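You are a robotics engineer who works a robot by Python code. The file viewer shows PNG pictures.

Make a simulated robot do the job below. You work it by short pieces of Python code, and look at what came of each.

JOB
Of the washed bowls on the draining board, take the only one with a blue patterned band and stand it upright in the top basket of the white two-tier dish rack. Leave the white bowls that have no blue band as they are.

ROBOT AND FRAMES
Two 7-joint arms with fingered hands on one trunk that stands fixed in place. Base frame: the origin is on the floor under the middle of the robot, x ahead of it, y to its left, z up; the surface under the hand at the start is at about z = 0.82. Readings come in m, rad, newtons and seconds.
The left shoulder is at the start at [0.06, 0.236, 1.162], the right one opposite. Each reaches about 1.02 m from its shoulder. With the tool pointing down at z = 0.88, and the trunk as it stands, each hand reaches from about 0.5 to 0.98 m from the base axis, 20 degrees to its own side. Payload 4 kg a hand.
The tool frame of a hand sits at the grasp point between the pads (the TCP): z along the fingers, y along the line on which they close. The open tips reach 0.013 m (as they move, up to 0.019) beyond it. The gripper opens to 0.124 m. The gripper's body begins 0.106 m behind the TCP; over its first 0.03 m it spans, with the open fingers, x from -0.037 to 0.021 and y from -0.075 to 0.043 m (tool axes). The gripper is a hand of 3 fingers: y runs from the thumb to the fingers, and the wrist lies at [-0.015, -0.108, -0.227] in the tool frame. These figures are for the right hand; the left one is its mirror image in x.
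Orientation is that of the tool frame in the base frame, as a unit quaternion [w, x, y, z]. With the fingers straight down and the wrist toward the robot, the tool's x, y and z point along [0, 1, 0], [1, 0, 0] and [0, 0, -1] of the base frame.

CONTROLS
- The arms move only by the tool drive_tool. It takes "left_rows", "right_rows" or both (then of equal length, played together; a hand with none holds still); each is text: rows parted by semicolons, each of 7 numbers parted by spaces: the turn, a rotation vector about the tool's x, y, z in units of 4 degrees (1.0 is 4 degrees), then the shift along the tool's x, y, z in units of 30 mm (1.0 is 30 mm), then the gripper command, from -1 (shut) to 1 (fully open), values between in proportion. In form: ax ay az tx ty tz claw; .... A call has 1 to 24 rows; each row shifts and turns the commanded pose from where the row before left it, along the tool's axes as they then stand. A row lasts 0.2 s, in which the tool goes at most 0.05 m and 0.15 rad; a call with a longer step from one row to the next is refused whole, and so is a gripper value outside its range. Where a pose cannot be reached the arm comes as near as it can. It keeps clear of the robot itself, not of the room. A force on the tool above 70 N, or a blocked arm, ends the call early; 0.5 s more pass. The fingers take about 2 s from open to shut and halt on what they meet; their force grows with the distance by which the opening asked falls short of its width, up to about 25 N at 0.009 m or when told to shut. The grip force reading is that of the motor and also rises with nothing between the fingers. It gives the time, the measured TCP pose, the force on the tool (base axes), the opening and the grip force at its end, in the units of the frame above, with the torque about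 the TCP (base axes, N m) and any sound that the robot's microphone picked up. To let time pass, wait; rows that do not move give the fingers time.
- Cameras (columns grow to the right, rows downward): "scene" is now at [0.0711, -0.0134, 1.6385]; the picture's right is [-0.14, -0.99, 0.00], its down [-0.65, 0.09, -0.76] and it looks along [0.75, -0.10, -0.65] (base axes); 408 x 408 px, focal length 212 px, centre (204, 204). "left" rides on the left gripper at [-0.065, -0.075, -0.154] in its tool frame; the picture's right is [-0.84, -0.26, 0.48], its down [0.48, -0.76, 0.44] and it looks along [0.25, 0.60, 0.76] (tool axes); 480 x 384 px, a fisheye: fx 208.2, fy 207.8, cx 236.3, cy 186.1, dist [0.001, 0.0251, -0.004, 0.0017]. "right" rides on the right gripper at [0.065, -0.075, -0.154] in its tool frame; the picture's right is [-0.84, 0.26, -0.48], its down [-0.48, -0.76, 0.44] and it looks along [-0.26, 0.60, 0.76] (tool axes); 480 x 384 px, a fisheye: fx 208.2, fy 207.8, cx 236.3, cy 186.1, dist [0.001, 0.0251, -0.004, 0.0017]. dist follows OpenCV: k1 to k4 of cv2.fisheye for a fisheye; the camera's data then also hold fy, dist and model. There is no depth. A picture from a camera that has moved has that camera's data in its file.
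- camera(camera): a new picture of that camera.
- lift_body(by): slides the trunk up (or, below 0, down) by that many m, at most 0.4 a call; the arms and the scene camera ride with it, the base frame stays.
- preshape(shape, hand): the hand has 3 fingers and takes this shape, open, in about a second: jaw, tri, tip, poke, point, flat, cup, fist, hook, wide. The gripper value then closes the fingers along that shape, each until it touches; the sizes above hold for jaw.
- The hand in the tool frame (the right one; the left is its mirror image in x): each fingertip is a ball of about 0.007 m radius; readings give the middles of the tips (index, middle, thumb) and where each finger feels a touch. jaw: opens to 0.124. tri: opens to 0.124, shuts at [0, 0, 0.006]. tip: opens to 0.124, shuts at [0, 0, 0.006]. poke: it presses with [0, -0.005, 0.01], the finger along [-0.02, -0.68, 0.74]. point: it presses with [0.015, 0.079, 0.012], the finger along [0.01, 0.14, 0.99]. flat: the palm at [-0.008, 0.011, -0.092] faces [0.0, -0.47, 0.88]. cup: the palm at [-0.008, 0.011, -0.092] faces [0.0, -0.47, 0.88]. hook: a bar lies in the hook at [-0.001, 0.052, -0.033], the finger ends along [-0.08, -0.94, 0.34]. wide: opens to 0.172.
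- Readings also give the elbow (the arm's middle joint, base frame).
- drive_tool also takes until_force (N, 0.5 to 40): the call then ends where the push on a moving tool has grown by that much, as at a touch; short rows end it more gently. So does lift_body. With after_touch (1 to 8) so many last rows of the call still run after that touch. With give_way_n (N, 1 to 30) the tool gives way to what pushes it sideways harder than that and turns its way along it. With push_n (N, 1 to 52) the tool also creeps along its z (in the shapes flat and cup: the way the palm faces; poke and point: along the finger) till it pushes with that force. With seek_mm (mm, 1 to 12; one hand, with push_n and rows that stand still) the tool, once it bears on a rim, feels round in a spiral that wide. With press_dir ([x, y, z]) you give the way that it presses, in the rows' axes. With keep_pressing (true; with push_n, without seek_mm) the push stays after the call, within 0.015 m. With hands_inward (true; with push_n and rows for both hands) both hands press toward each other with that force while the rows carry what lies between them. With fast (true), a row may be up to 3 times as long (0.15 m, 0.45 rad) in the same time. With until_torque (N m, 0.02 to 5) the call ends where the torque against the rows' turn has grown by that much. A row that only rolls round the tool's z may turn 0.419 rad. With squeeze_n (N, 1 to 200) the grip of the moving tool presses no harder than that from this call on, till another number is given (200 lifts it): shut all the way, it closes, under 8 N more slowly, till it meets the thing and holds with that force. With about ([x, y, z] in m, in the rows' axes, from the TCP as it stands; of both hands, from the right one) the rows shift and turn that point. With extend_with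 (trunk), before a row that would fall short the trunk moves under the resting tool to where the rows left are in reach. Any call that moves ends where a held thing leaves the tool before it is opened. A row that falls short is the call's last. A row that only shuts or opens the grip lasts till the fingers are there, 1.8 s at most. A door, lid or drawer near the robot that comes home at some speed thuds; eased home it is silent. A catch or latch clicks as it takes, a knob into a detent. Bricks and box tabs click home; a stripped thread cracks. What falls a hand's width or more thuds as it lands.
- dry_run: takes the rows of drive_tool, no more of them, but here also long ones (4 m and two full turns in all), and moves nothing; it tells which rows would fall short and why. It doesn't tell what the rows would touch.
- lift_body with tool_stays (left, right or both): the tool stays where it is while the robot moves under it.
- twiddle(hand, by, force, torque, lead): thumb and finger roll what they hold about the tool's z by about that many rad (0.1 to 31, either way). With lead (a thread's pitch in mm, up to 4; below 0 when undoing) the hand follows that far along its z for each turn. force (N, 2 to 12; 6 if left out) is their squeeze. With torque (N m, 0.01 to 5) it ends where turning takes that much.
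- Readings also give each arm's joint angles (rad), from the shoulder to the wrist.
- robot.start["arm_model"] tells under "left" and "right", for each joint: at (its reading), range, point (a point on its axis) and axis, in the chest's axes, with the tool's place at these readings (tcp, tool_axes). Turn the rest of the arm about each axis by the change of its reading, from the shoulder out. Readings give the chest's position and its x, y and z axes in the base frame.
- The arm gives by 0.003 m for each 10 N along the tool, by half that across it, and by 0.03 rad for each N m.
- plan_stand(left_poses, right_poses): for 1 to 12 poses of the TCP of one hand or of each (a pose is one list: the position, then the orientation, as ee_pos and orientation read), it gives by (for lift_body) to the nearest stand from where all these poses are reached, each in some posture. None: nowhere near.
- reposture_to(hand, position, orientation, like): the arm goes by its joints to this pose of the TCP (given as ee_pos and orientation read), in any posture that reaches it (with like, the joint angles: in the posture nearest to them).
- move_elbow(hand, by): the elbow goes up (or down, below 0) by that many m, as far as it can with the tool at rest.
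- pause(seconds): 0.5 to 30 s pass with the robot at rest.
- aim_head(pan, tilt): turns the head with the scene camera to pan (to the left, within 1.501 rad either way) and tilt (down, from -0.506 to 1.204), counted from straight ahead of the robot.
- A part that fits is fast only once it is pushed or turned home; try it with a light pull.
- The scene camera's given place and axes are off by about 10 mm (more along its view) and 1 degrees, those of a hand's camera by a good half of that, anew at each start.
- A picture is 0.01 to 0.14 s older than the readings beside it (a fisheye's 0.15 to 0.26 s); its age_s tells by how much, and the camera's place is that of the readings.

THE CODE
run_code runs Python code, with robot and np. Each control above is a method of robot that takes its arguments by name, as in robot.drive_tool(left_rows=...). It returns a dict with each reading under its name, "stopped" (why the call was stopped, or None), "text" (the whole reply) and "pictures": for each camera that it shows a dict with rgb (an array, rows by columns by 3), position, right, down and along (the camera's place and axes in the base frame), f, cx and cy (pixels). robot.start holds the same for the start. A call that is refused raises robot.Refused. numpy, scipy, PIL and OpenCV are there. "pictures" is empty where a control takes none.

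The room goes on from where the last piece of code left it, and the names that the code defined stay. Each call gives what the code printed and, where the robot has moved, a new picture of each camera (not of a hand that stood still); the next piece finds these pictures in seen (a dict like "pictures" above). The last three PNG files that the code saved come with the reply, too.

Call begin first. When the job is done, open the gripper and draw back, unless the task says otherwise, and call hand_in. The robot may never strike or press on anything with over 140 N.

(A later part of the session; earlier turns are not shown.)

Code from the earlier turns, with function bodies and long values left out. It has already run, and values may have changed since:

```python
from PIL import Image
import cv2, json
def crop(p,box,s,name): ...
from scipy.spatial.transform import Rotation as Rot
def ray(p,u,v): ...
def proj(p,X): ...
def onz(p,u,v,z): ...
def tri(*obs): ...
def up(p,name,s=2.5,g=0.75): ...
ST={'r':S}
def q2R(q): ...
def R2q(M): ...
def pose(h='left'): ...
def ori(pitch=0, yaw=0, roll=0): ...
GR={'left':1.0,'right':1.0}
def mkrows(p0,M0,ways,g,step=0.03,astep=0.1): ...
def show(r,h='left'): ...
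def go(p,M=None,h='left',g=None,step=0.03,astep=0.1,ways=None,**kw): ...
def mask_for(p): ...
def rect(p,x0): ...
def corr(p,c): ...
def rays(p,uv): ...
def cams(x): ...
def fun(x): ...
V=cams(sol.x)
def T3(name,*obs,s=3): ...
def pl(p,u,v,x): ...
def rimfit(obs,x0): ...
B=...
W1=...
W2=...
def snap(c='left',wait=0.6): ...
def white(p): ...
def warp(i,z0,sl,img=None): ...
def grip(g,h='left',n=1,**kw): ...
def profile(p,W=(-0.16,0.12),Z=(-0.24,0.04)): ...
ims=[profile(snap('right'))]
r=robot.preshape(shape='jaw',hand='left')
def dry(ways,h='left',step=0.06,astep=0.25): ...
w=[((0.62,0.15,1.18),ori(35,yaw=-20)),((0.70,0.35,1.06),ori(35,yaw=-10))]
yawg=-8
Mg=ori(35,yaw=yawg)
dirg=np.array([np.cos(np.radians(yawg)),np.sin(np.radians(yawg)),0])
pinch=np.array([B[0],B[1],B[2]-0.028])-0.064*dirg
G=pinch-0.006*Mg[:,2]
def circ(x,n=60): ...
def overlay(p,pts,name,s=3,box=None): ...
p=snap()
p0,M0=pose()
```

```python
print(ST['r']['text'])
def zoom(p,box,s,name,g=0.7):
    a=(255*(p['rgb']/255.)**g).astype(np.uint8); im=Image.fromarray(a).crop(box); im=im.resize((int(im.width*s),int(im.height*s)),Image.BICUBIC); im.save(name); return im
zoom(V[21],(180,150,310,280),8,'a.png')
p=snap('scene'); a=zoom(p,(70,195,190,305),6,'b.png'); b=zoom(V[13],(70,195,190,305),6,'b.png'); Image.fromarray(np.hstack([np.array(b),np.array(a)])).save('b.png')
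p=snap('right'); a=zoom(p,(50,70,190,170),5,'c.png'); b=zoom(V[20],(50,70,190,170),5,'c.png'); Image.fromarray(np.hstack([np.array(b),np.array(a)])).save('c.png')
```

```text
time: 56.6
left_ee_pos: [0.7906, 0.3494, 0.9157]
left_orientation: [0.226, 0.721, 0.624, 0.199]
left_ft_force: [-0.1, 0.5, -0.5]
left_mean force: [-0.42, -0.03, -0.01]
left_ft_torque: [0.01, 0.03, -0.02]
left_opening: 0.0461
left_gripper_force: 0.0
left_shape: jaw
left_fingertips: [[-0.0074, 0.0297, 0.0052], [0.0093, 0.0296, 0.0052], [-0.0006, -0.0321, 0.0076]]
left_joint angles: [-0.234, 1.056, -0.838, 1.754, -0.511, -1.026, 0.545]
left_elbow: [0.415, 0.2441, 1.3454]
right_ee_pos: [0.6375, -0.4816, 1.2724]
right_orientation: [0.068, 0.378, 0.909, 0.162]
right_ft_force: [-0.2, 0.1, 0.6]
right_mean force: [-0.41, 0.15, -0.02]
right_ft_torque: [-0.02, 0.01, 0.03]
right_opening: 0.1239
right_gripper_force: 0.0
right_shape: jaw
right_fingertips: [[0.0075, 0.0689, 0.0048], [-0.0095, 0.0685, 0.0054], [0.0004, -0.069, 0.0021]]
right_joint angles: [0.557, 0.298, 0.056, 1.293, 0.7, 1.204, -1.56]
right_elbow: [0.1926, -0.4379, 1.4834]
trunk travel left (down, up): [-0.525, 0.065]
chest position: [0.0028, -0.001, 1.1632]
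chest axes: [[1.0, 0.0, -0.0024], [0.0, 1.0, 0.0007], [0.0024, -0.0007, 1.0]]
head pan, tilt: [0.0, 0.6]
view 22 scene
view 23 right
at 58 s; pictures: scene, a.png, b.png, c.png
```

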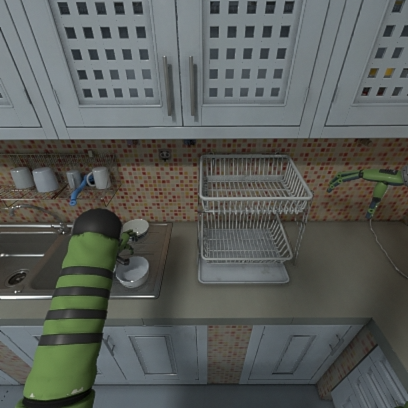

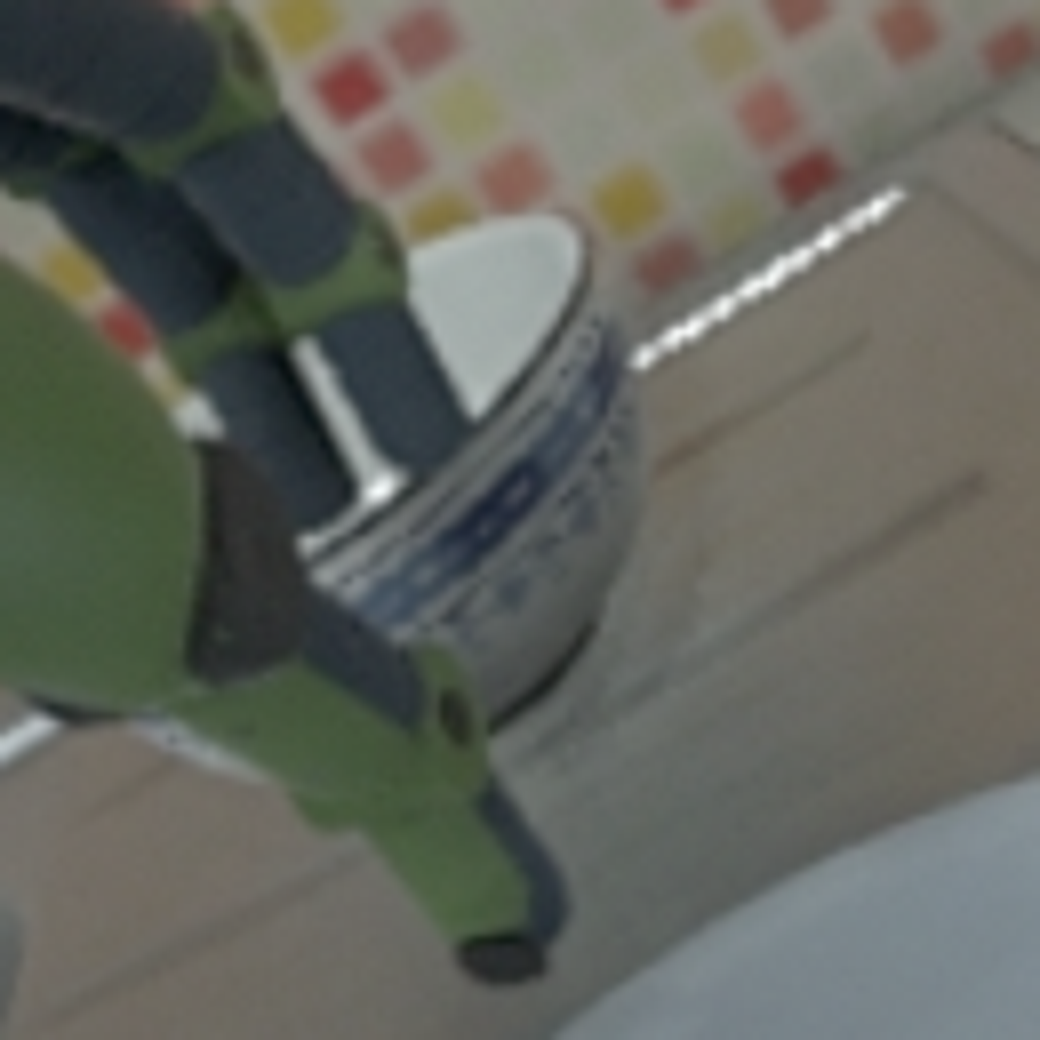

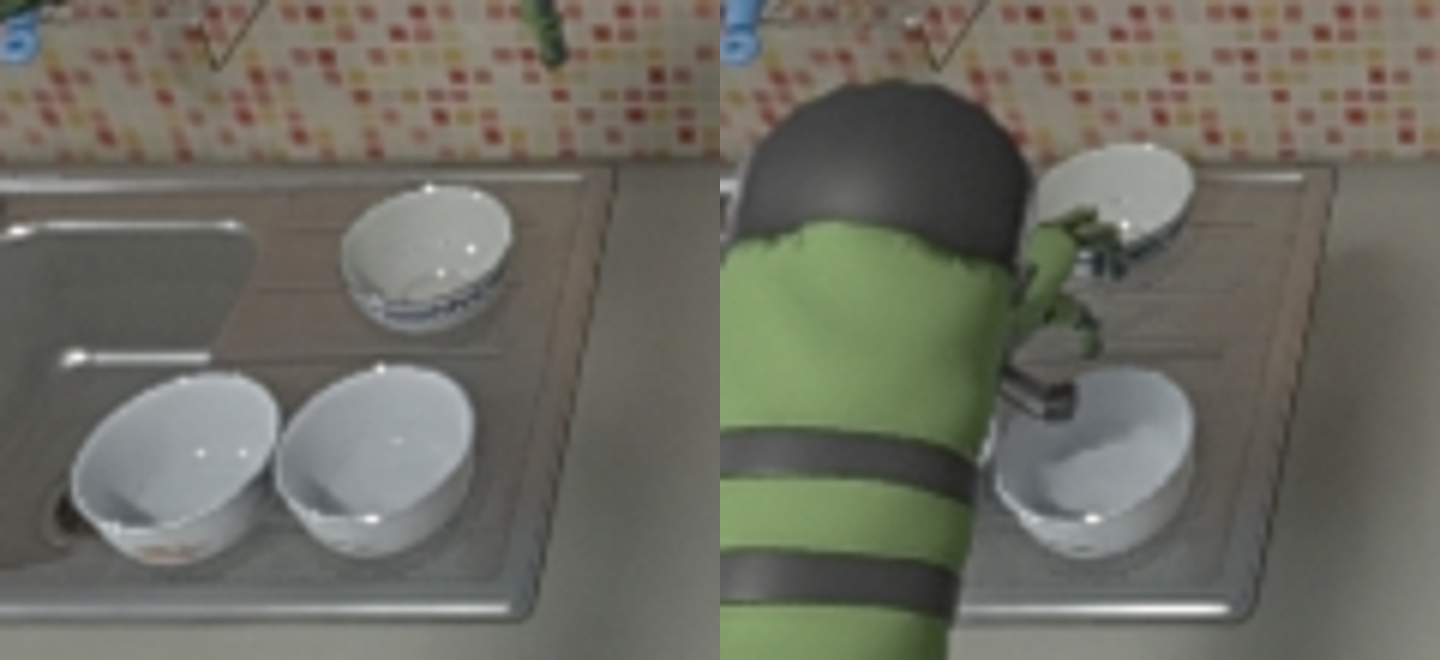

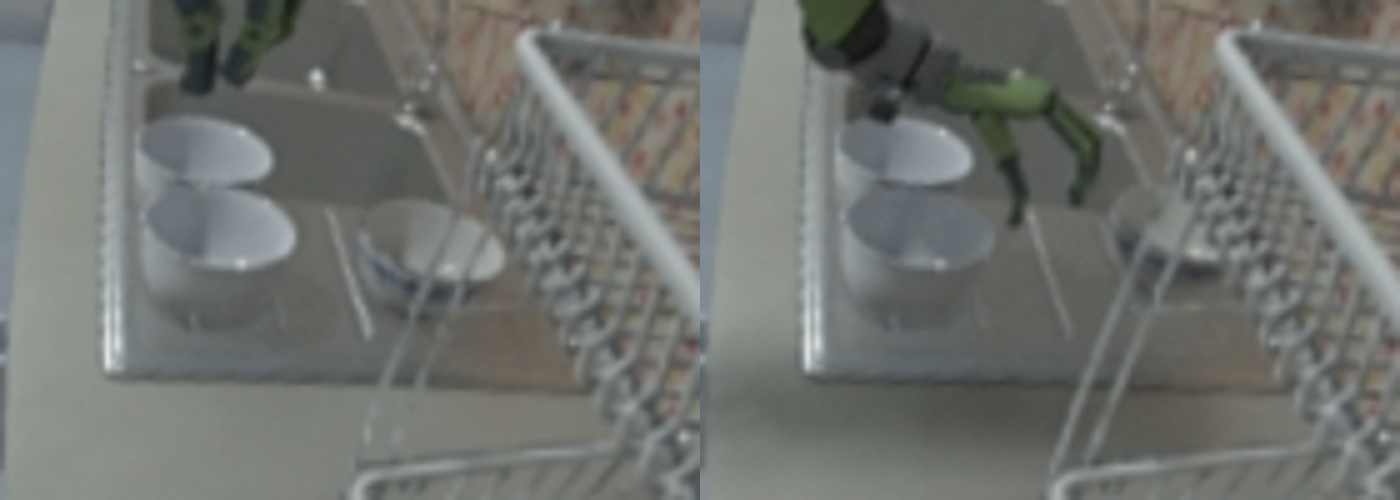

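```python
go((0.78,0.36,0.99),ori(25,yaw=-8),step=0.02); p=snap(); up(p,'a.png',3)
go((0.84,0.42,1.0),ori(8,yaw=0),step=0.02); p=snap(); up(p,'b.png',3)
```

```text
t 59.1 stopped None pos [0.7814, 0.3602, 0.9897] q [0.164, 0.736, 0.641, 0.143] F [-0.1, 0.1, -0.3] T [0.01, -0.01, 0.01] open 0.0461 gf 0.1 elbow [0.3739, 0.2533, 1.4127] chest [0.0024, -0.0004, 1.1621]
   ["left joints allow a turn about the tool's z of: [5.585, -3.665]"]
view 24 left
t 61.4 stopped None pos [0.8387, 0.4211, 0.9995] q [0.049, 0.705, 0.706, 0.046] F [0.0, 0.4, -0.3] T [0.0, 0.01, 0.01] open 0.0461 gf 0.0 elbow [0.4071, 0.2648, 1.3617] chest [0.0025, -0.0003, 1.1621]
   ["left joints allow a turn about the tool's z of: [1.047, -0.698]"]
view 25 left
at 62 s; pictures: scene, left, a.png, b.png
```

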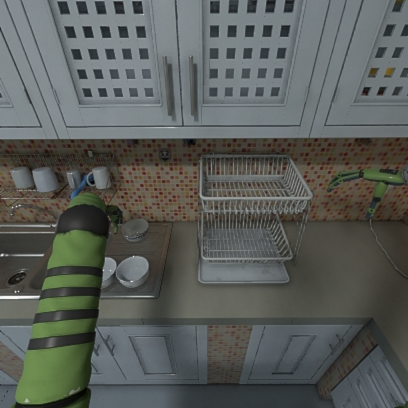

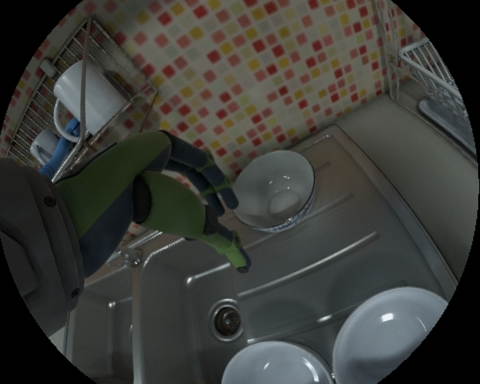

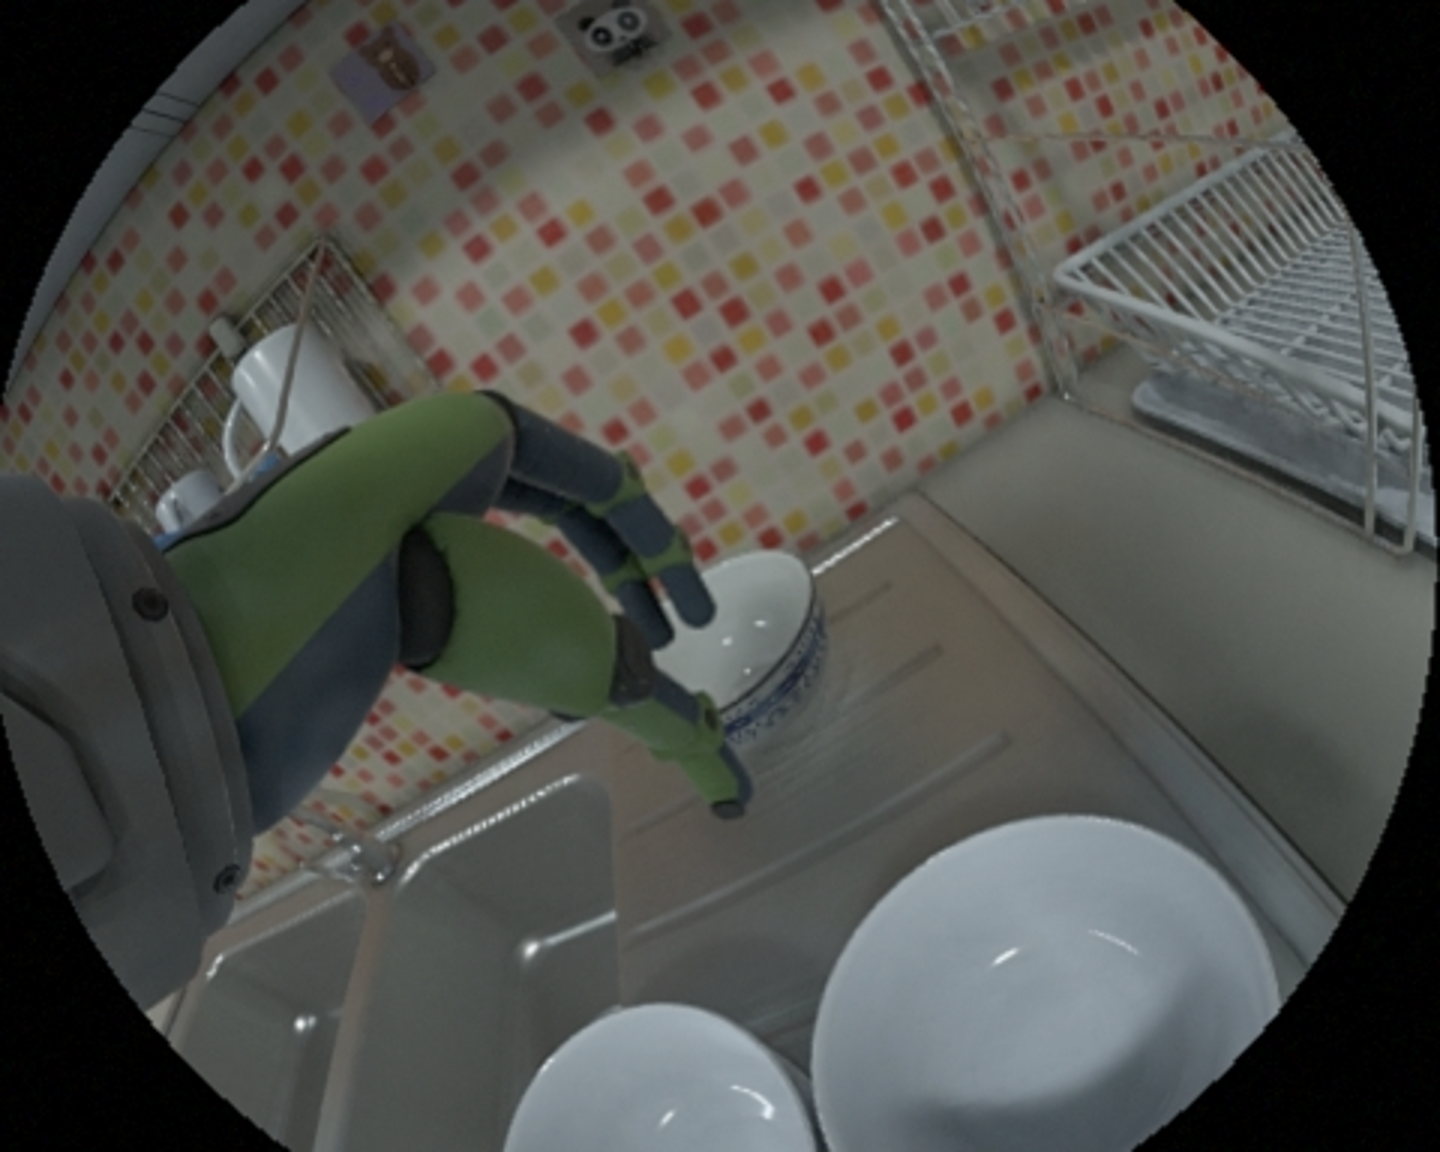

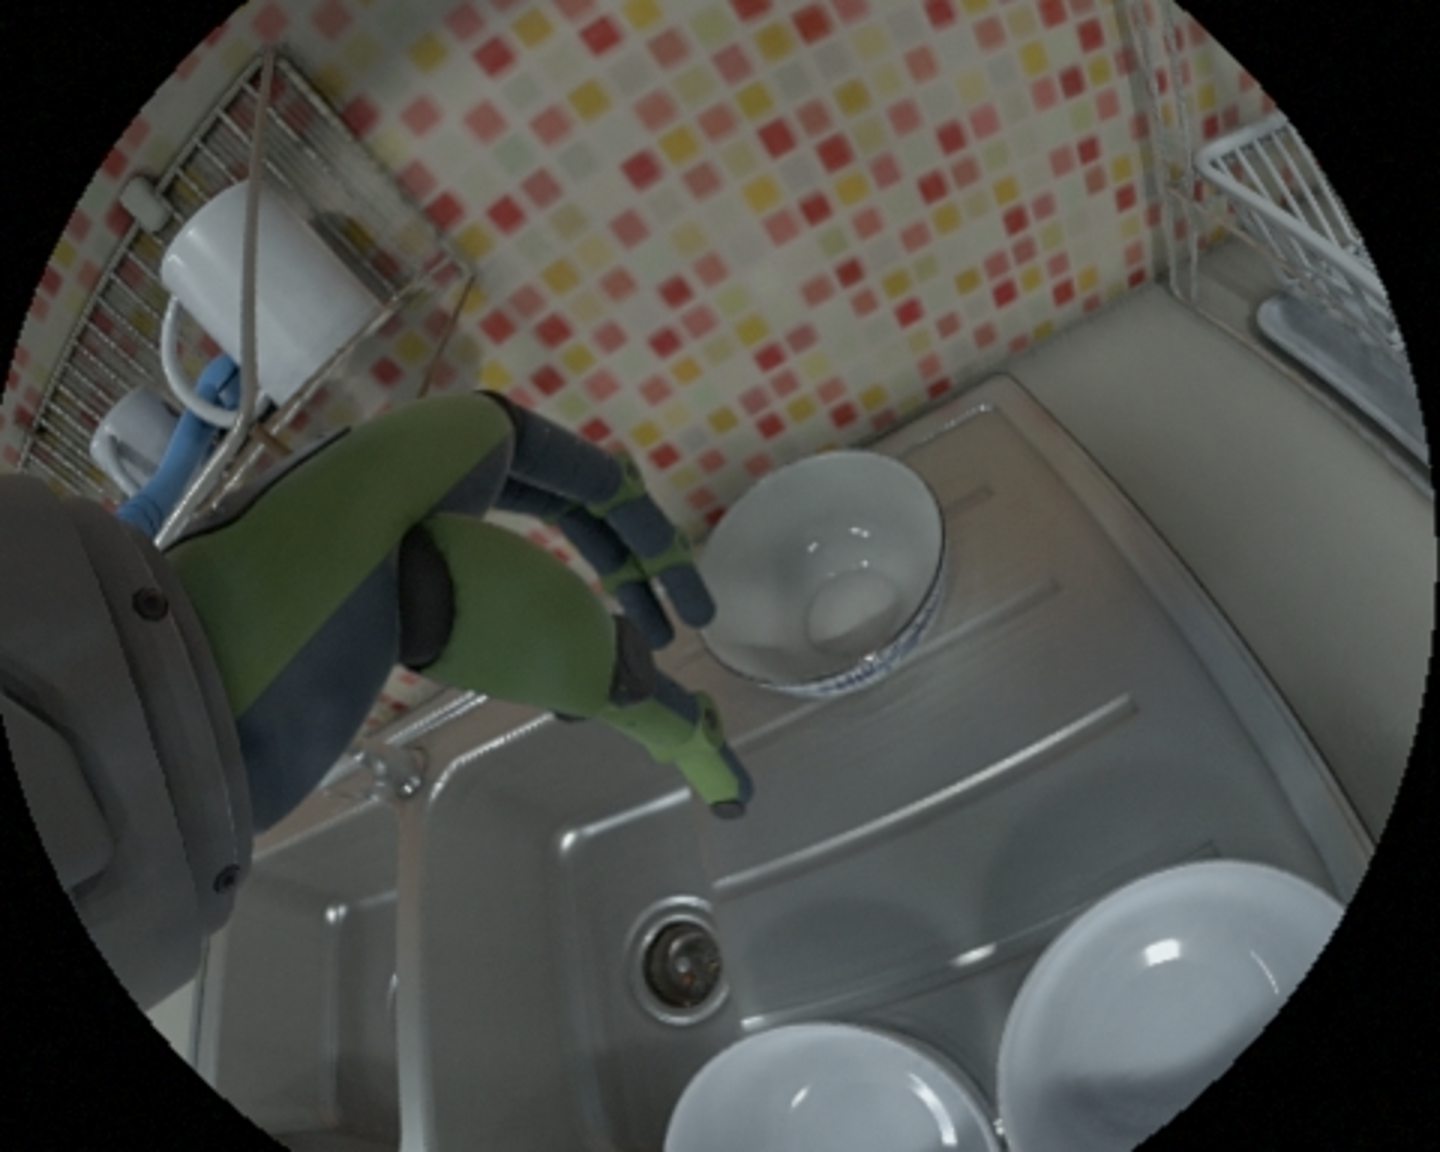

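```python
B2=rimfit([(21,[(745,531),(761,548),(735,595),(670,652),(700,539)]),(24,[(775,550),(813,590),(785,657),(735,704),(720,564)]),(25,[(850,450),(943,530),(905,630),(790,685),(720,662),(740,500),(915,473)])],[.94,.38,.896,.074])
T3('inner',(25,853,612),(25,853,612)) if False else print(onz(V[25],853/3-.5,612/3-.5,0.827))
T3('shelf back low',(25,470,272),(5,372,287),(4,448,282))
T3('shelf top',(25,272,52),(5,155,95),(4,303,143),(24,327,241))
T3('shelf front',(25,248,415),(5,160,520),(4,368,415),(24,272,445))
yawg=-3; Mg=ori(35,yaw=yawg); dirg=np.array([np.cos(np.radians(yawg)),np.sin(np.radians(yawg)),0])
pinch=np.array([B2[0],B2[1],B2[2]-0.028])-0.064*dirg
G=pinch-0.006*Mg[:,2]; print(G)
dry([(G-0.07*Mg[:,2]+[0,0,0.03],Mg),(G-0.055*Mg[:,2],Mg),(G,Mg)])
```

```text
[0.9549 0.3864 0.8962 0.0746] 0.48202840644941264
[0.957  0.3848 0.827 ]
shelf back low [1.1355 0.4805 1.0881] [array([-1.4,  0.9]), array([-0.3, -2.9]), array([1.2, 1.5])]
shelf top [1.0925 0.4616 1.2658] [array([-0.2,  1.6]), array([-0.5, -1.4]), array([0.2, 0.4]), array([ 0.2, -0.5])]
shelf front [0.8737 0.4659 1.1429] [array([-1.2,  1. ]), array([-0.3, -3.5]), array([0.1, 2.8]), array([ 0.9, -1.2])]
[0.8875 0.3899 0.8731]
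4 every row is in reach
at 62 s; pictures: scene
```

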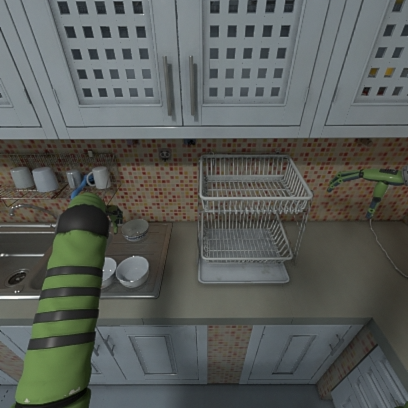

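```python
go(None,ways=[((0.825,0.395,0.975),ori(22,yaw=-3)),(G-0.07*Mg[:,2]+[0,0,0.01],Mg)],step=0.015,astep=0.07)
go(G-0.055*Mg[:,2],Mg,step=0.01,until_force=4)
p=snap(); p0,M0=pose()
overlay(p,[(circ(B2),(255,0,0)),(circ(W1),(255,255,0)),(circ(W2),(255,255,0)),(p0+np.array(ST['r']['left_fingertips'])@M0.T,(0,255,255))],'a.png')
```

```text
t 64.1 stopped None pos [0.8471, 0.3915, 0.9388] q [0.22, 0.692, 0.656, 0.206] F [0.4, -0.1, 0.3] T [0.02, -0.03, 0.01] open 0.0461 gf 0.1 elbow [0.4203, 0.2776, 1.3381] chest [0.003, -0.0012, 1.1629]
   ["left joints allow a turn about the tool's z of: [5.411, -3.491]"]
t 65.7 stopped None pos [0.856, 0.3912, 0.917] q [0.216, 0.692, 0.656, 0.21] F [0.4, 0.7, -0.1] T [0.04, 0.0, 0.02] open 0.0461 gf 0.0 elbow [0.4237, 0.2791, 1.3184] chest [0.003, -0.0012, 1.1629]
   ["left joints allow a turn about the tool's z of: [2.443, -3.491]"]
view 26 left
at 66 s; pictures: scene, left, a.png
```

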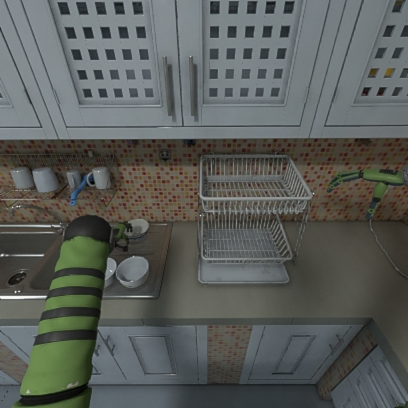

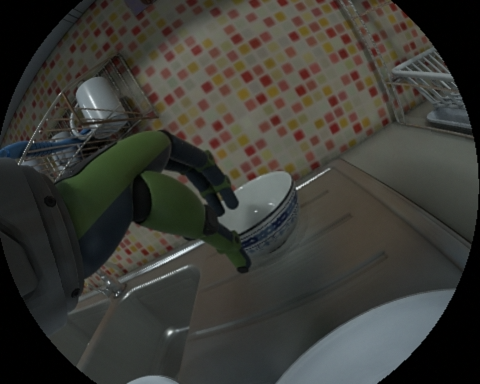

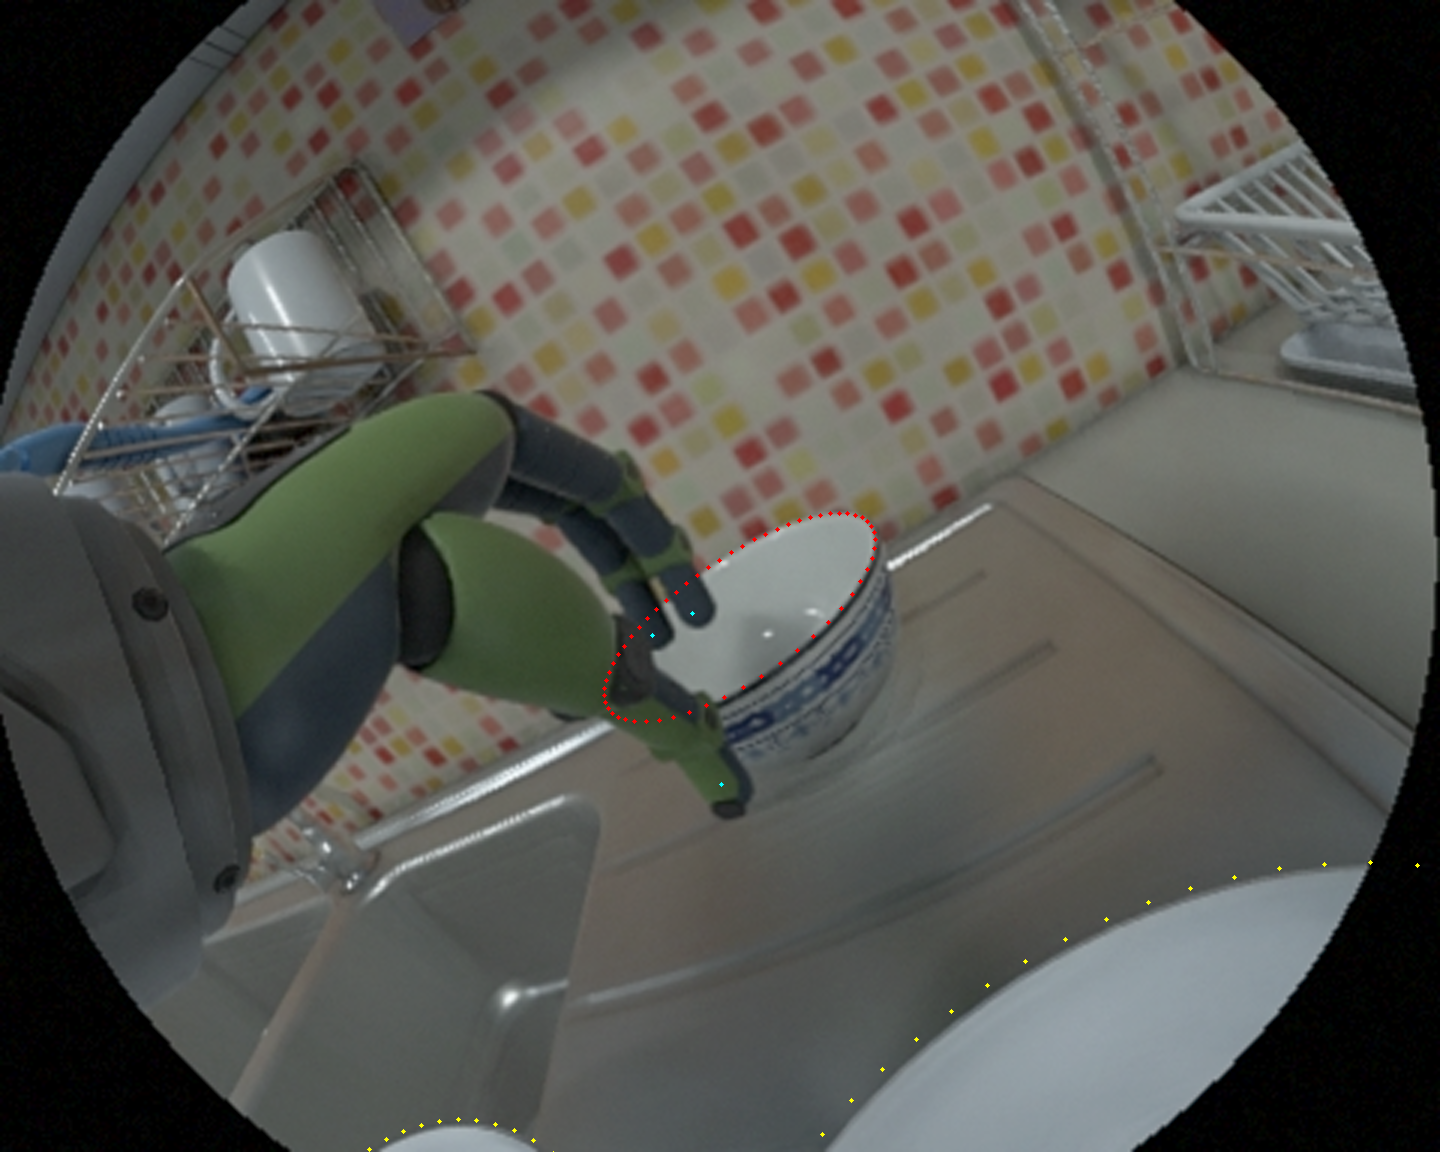

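```python
go(G,Mg,step=0.008,until_force=3)
p=snap(); p0,M0=pose()
overlay(p,[(circ(B2),(255,0,0)),(p0+np.array(ST['r']['left_fingertips'])@M0.T,(0,255,255))],'a.png',s=6,box=(160,120,360,320))
print(ST['r']['left_mean force'])
```

```text
t 69.0 stopped None pos [0.8877, 0.389, 0.8758] q [0.218, 0.692, 0.657, 0.206] F [0.2, -1.0, 0.6] T [-0.01, -0.01, -0.01] open 0.0461 gf 0.1 elbow [0.4423, 0.2837, 1.269] chest [0.003, -0.0012, 1.1629]
   ["left joints allow a turn about the tool's z of: [1.571, -1.047]"]
view 27 left
[-0.1, 0.06, -0.13]
at 70 s; pictures: scene, left, a.png
```

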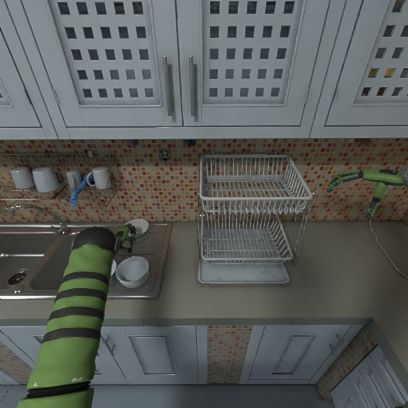

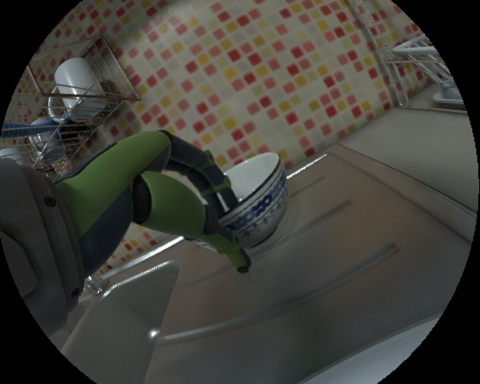

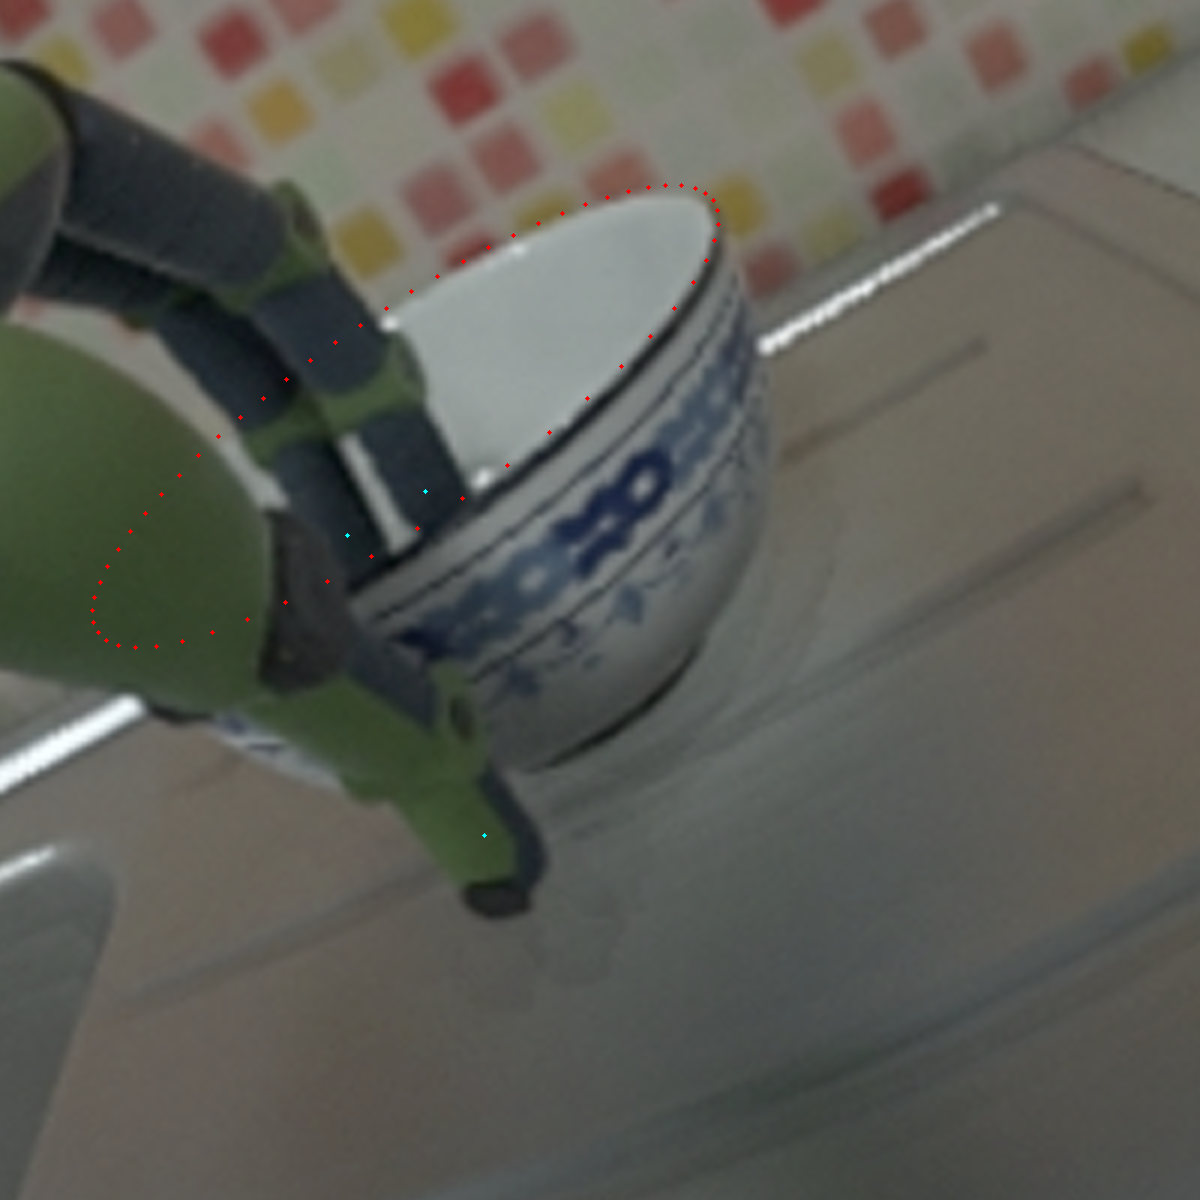

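```python
go(G+[0.0005,0,-0.002],Mg,step=0.004,until_force=3)
grip(-0.55); grip(-0.75); grip(-1.0,n=3)
p=snap(); p0,M0=pose()
overlay(p,[(circ(B2),(255,0,0)),(p0+np.array(ST['r']['left_fingertips'])@M0.T,(0,255,255))],'a.png',s=6,box=(160,120,360,320))
print(ST['r']['text'][:700])
```

```text
t 70.5 stopped None pos [0.8882, 0.3897, 0.8717] q [0.218, 0.692, 0.657, 0.206] F [-0.6, -1.1, 0.3] T [0.0, -0.03, -0.02] open 0.0461 gf 0.0 elbow [0.442, 0.2816, 1.2625] chest [0.0031, -0.0012, 1.1629]
   ["left joints allow a turn about the tool's z of: [1.571, -1.047]"]
t 71.6 stopped None pos [0.8882, 0.3901, 0.8713] q [0.218, 0.692, 0.657, 0.206] F [0.7, -0.5, 0.3] T [-0.01, -0.01, 0.01] open 0.0273 gf 0.0 elbow [0.4444, 0.2868, 1.2649] chest [0.0031, -0.0012, 1.1629]
   ['left_mean force: [-0.11, 0.15, -0.21]', "left joints allow a turn about the tool's z of: [1.571, -1.047]"]
[[-0.0079, 0.0208, 0.0033], [0.0092, 0.021, 0.0049], [-0.0007, -0.0183, 0.0079]]
t 72.7 stopped None pos [0.8882, 0.3901, 0.8713] q [0.218, 0.692, 0.657, 0.206] F [0.4, -0.3, 0.4] T [-0.02, 0.04, 0.03] open 0.0146 gf 0.1 elbow [0.4432, 0.2853, 1.2636] chest [0.0031, -0.0012, 1.1629]
   ['left_mean force: [0.07, -0.13, -0.1]', "left joints allow a turn about the tool's z of: [1.571, -1.047]"]
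[[-0.0086, 0.0149, 0.0053], [0.0088, 0.0149, 0.0053], [0.0005, -0.0141, 0.0084]]
t 74.6 stopped None pos [0.8868, 0.3915, 0.8696] q [0.218, 0.69, 0.658, 0.208] F [-0.6, 0.8, 0.2] T [0.01, -0.05, 0.04] open 0.0002 gf 24.9 elbow [0.4439, 0.2844, 1.2628] chest [0.0031, -0.0012, 1.1629]
   ['left_mean force: [0.15, 0.27, 0.31]', 'left_touch: [[-0.0095, 0.0028, 0.0034], [0.0108, 0.003, 0.0039], [-0.0011, -0.0007, 0.0036]]', "left joints allow a turn about the tool's z of: [1.571, -1.047]"]
[[-0.0081, 0.0065, 0.0054], [0.009, 0.0074, 0.0048], [0.001, -0.0073, 0.0068]]
view 28 left
time: 75.2
left_ee_pos: [0.8868, 0.3914, 0.8696]
left_orientation: [0.218, 0.69, 0.658, 0.208]
left_ft_force: [0.0, 0.3, -0.2]
left_mean force: [0.01, 0.56, -0.1]
left_ft_torque: [0.0, -0.05, 0.03]
left_opening: 0.0002
left_gripper_force: 24.9
left_shape: jaw
left_fingertips: [[-0.0081, 0.0065, 0.0054], [0.009, 0.0074, 0.0048], [0.001, -0.0073, 0.0068]]
left_touch: [[-0.0089, 0.0028, 0.004], [0.0104, 0.0032, 0.0043], [-0.0014, -0.0005, 0.0036]]
left_joint angles: [-0.037, 1.213, -0.696, 1.318, -0.482, -0.778, 0.581]
left_elbow: [0.4439, 0.2844, 1.2628]
right_ee_pos: [0.6375, -0.4814, 1.2724]
right_orientation: [0.067, 0.378, 0.909, 0.161]
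right_ft_force: [0.3, 0.9, 0.0]
right_mean force: [0.
at 75 s; pictures: scene, left, a.png
```

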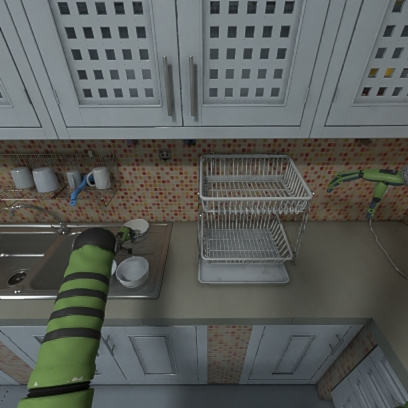

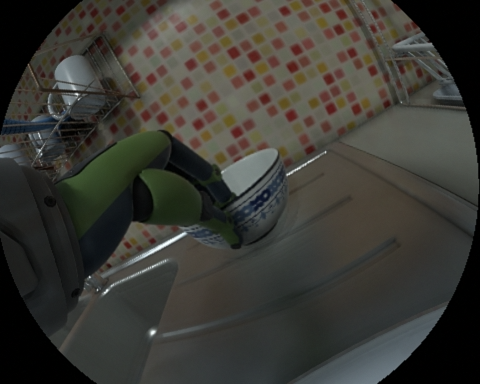

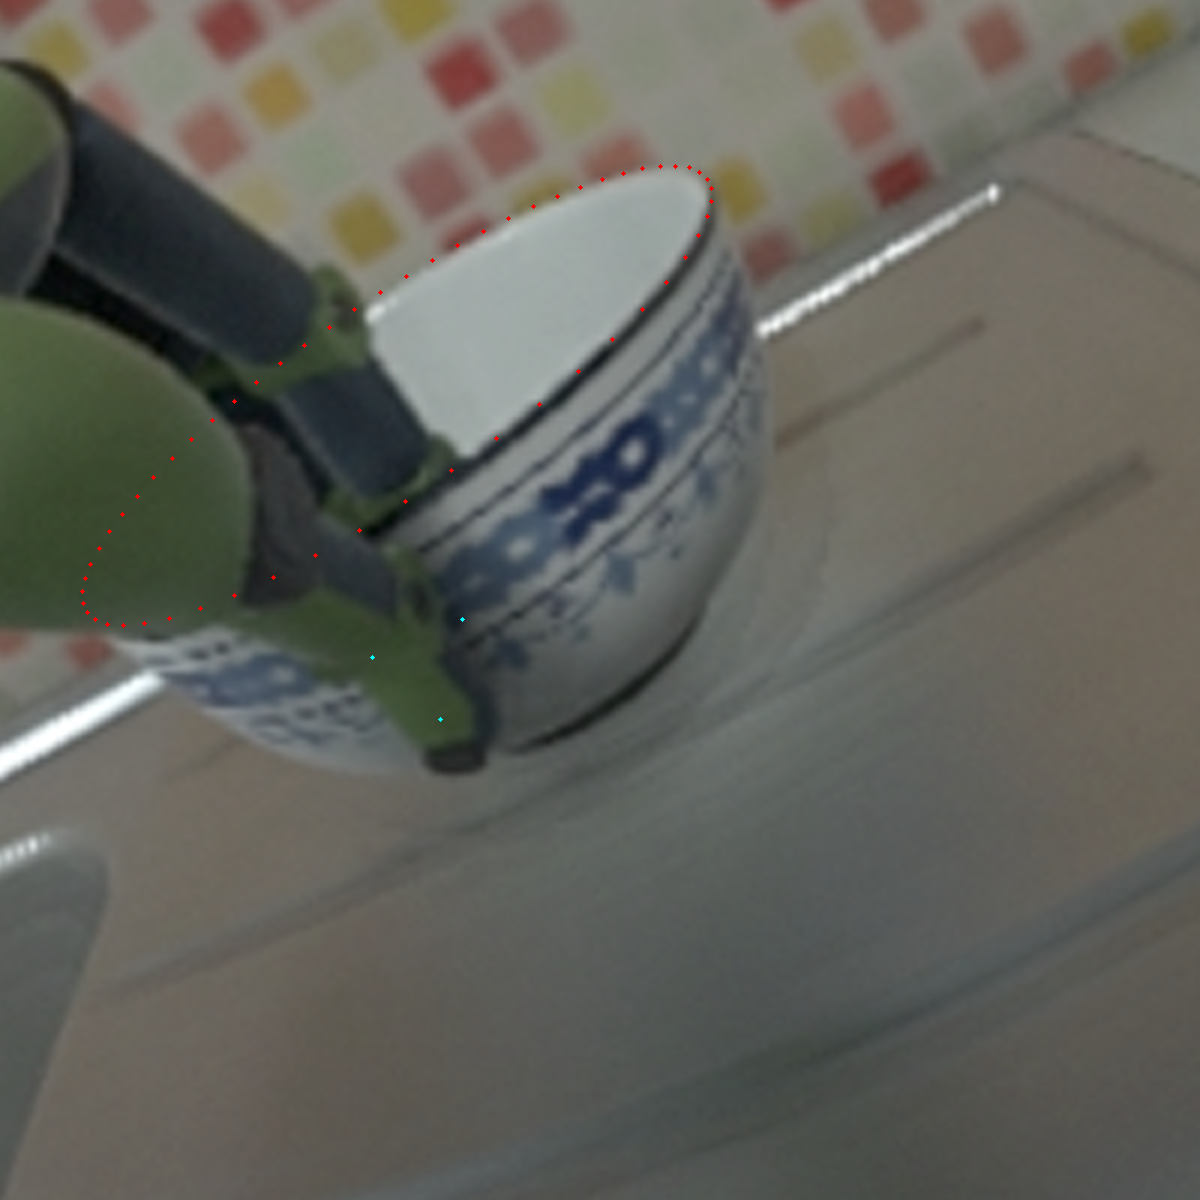

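```python
Pg,Mgr=pose()
Ctool=Mgr.T@(np.array([B2[0],B2[1],B2[2]-0.001])-Pg); Ntool=Mgr.T@np.array([0,0,1.]); print(Ctool,Ntool)
go(Pg+[0,0,0.025],Mgr,step=0.004)
ST['r']=robot.pause(seconds=1.5); print(ST['r']['left_mean force'],ST['r'].get('left_touch'),ST['r']['left_ft_torque'])
def heldrim(C=None,N=None,n=60,r=0.0746):
    C=Ctool if C is None else C; N=Ntool if N is None else N
    p0,M0=pose(); c=p0+M0@C; nn=M0@N; e1=np.cross(nn,[0,1,0]); e1/=np.linalg.norm(e1); e2=np.cross(nn,e1)
    a=np.linspace(0,2*np.pi,n)[:,None]; return c+r*(np.cos(a)*e1+np.sin(a)*e2)
p=snap(); overlay(p,[(heldrim(),(255,0,0))],'a.png',s=6,box=(160,120,360,320))
p=snap('right',0); overlay(p,[],'b.png',s=8,box=(60,60,200,170))
```

```text
[-0.0018  0.0705  0.0182] [ 0.0002  0.5747 -0.8184]
t 77.2 stopped None pos [0.8872, 0.3902, 0.8947] q [0.216, 0.693, 0.657, 0.203] F [-0.6, -0.6, -2.7] T [0.03, 0.19, -0.02] open 0.0004 gf 25.2 elbow [0.437, 0.2846, 1.2835] chest [0.0033, -0.0011, 1.1629]
   ['left_touch: [[-0.0065, 0.0028, 0.0024], [0.0089, 0.0042, 0.0031], [0.0002, -0.0031, 0.007]]', "left joints allow a turn about the tool's z of: [1.571, -1.222]"]
[-0.21, 0.15, -3.22] [[-0.0064, 0.0037, 0.0025], [0.0107, 0.0037, 0.0022], [-0.0002, -0.0033, 0.0067]] [0.01, 0.25, 0.01]
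view 29 left
view 30 right
at 79 s; pictures: scene, left, a.png, b.png
```

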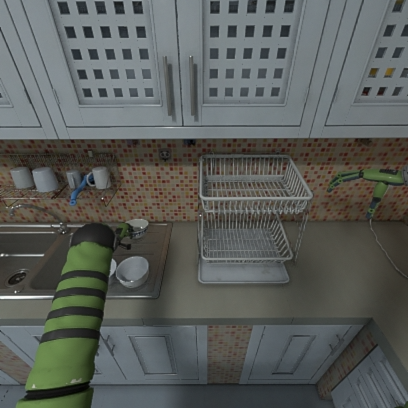

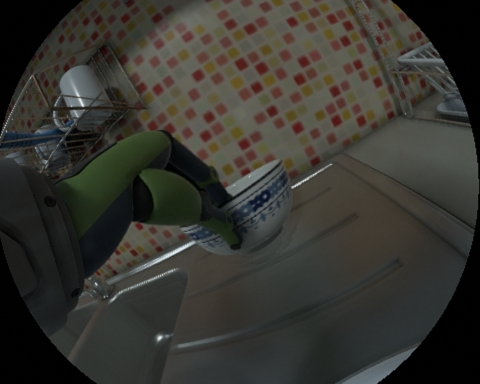

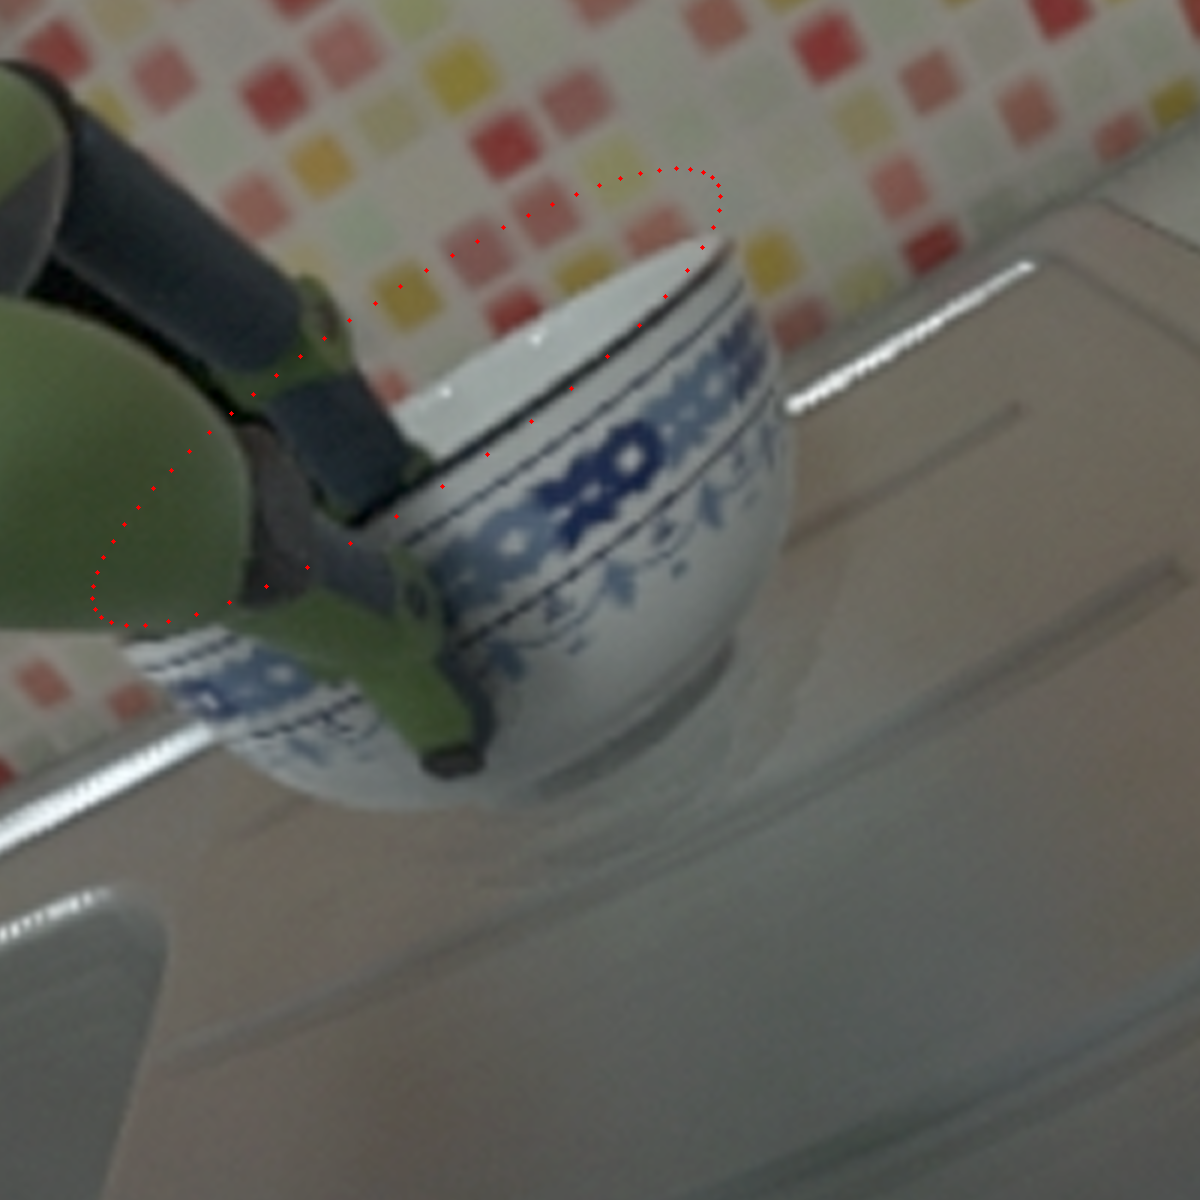

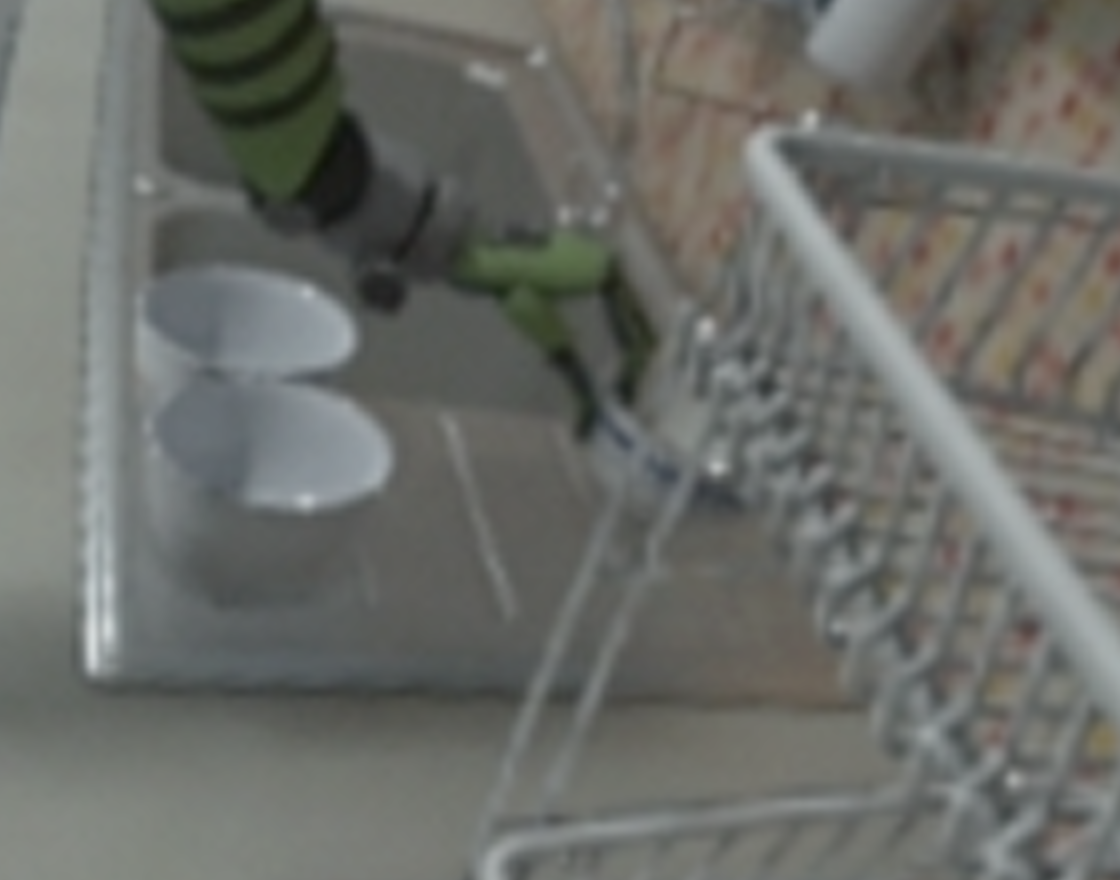

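```python
def sagpose(deg):
    Rx=Rot.from_rotvec([np.radians(deg),0,0]).as_matrix(); pv=np.array([0,0,0.005])
    return pv+Rx@(Ctool-pv),Rx@Ntool
def sagview(p,name,degs=(10,15,20)):
    overlay(p,[(heldrim(*sagpose(d)),c) for d,c in zip(degs,[(255,0,0),(255,255,0),(0,255,255)])],name,s=6,box=(160,120,360,320))
ref=V[29]
def flow(a,b):
    A=cv2.cvtColor(a['rgb'],cv2.COLOR_RGB2GRAY).astype(np.float32); Bq=cv2.cvtColor(b['rgb'],cv2.COLOR_RGB2GRAY).astype(np.float32)
    A=cv2.resize(A,None,fx=4,fy=4,interpolation=cv2.INTER_CUBIC); Bq=cv2.resize(Bq,None,fx=4,fy=4,interpolation=cv2.INTER_CUBIC)
    out=[]
    for (u,v,w) in [(262,200,11),(275,188,7),(246,215,7)]:
        t=A[4*(v-w):4*(v+w),4*(u-w):4*(u+w)]; s=Bq[4*(v-w-12):4*(v+w+12),4*(u-w-12):4*(u+w+12)]
        c=cv2.matchTemplate(s,t,cv2.TM_CCOEFF_NORMED); k=np.unravel_index(c.argmax(),c.shape); out.append((float(k[1]/4-12),float(k[0]/4-12),round(float(c.max()),2)))
    return out
go(Pg+[0,0,0.04],Mgr,step=0.005)
for i in range(2):
    p=snap(wait=3); print(flow(ref,p),ST['r']['left_mean force'],ST['r'].get('left_touch'))
sagview(p,'a.png',(8,11,14))
```

```text
t 80.5 stopped None pos [0.8878, 0.3912, 0.9113] q [0.219, 0.689, 0.658, 0.209] F [0.0, 0.0, -2.7] T [0.01, 0.19, -0.01] open 0.001 gf 24.7 elbow [0.4374, 0.2853, 1.2928] chest [0.0024, -0.0007, 1.1623]
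   ['left_touch: [[-0.006, 0.0033, 0.0036], [0.011, 0.004, 0.0027], [-0.0001, -0.0031, 0.0068]]', "left joints allow a turn about the tool's z of: [1.571, -2.618]"]
view 31 left
[(3.75, 2.75, 0.93), (5.0, 3.5, 0.95), (2.25, 1.75, 0.94)] [0.08, 0.03, -3.04] [[-0.0111, 0.0014, 0.0016], [0.0114, 0.0036, 0.0032], [-0.001, -0.0047, 0.0057]]
view 32 left
[(-6.25, -5.75, 0.67), (-12.0, -5.25, 0.55), (-1.5, -4.75, 0.88)] [-0.1, -0.08, -2.99] [[-0.0048, 0.0052, 0.0024], [0.0066, 0.0038, 0.0012], [0.0001, -0.0035, 0.006]]
at 86 s; pictures: scene, left, a.png
```

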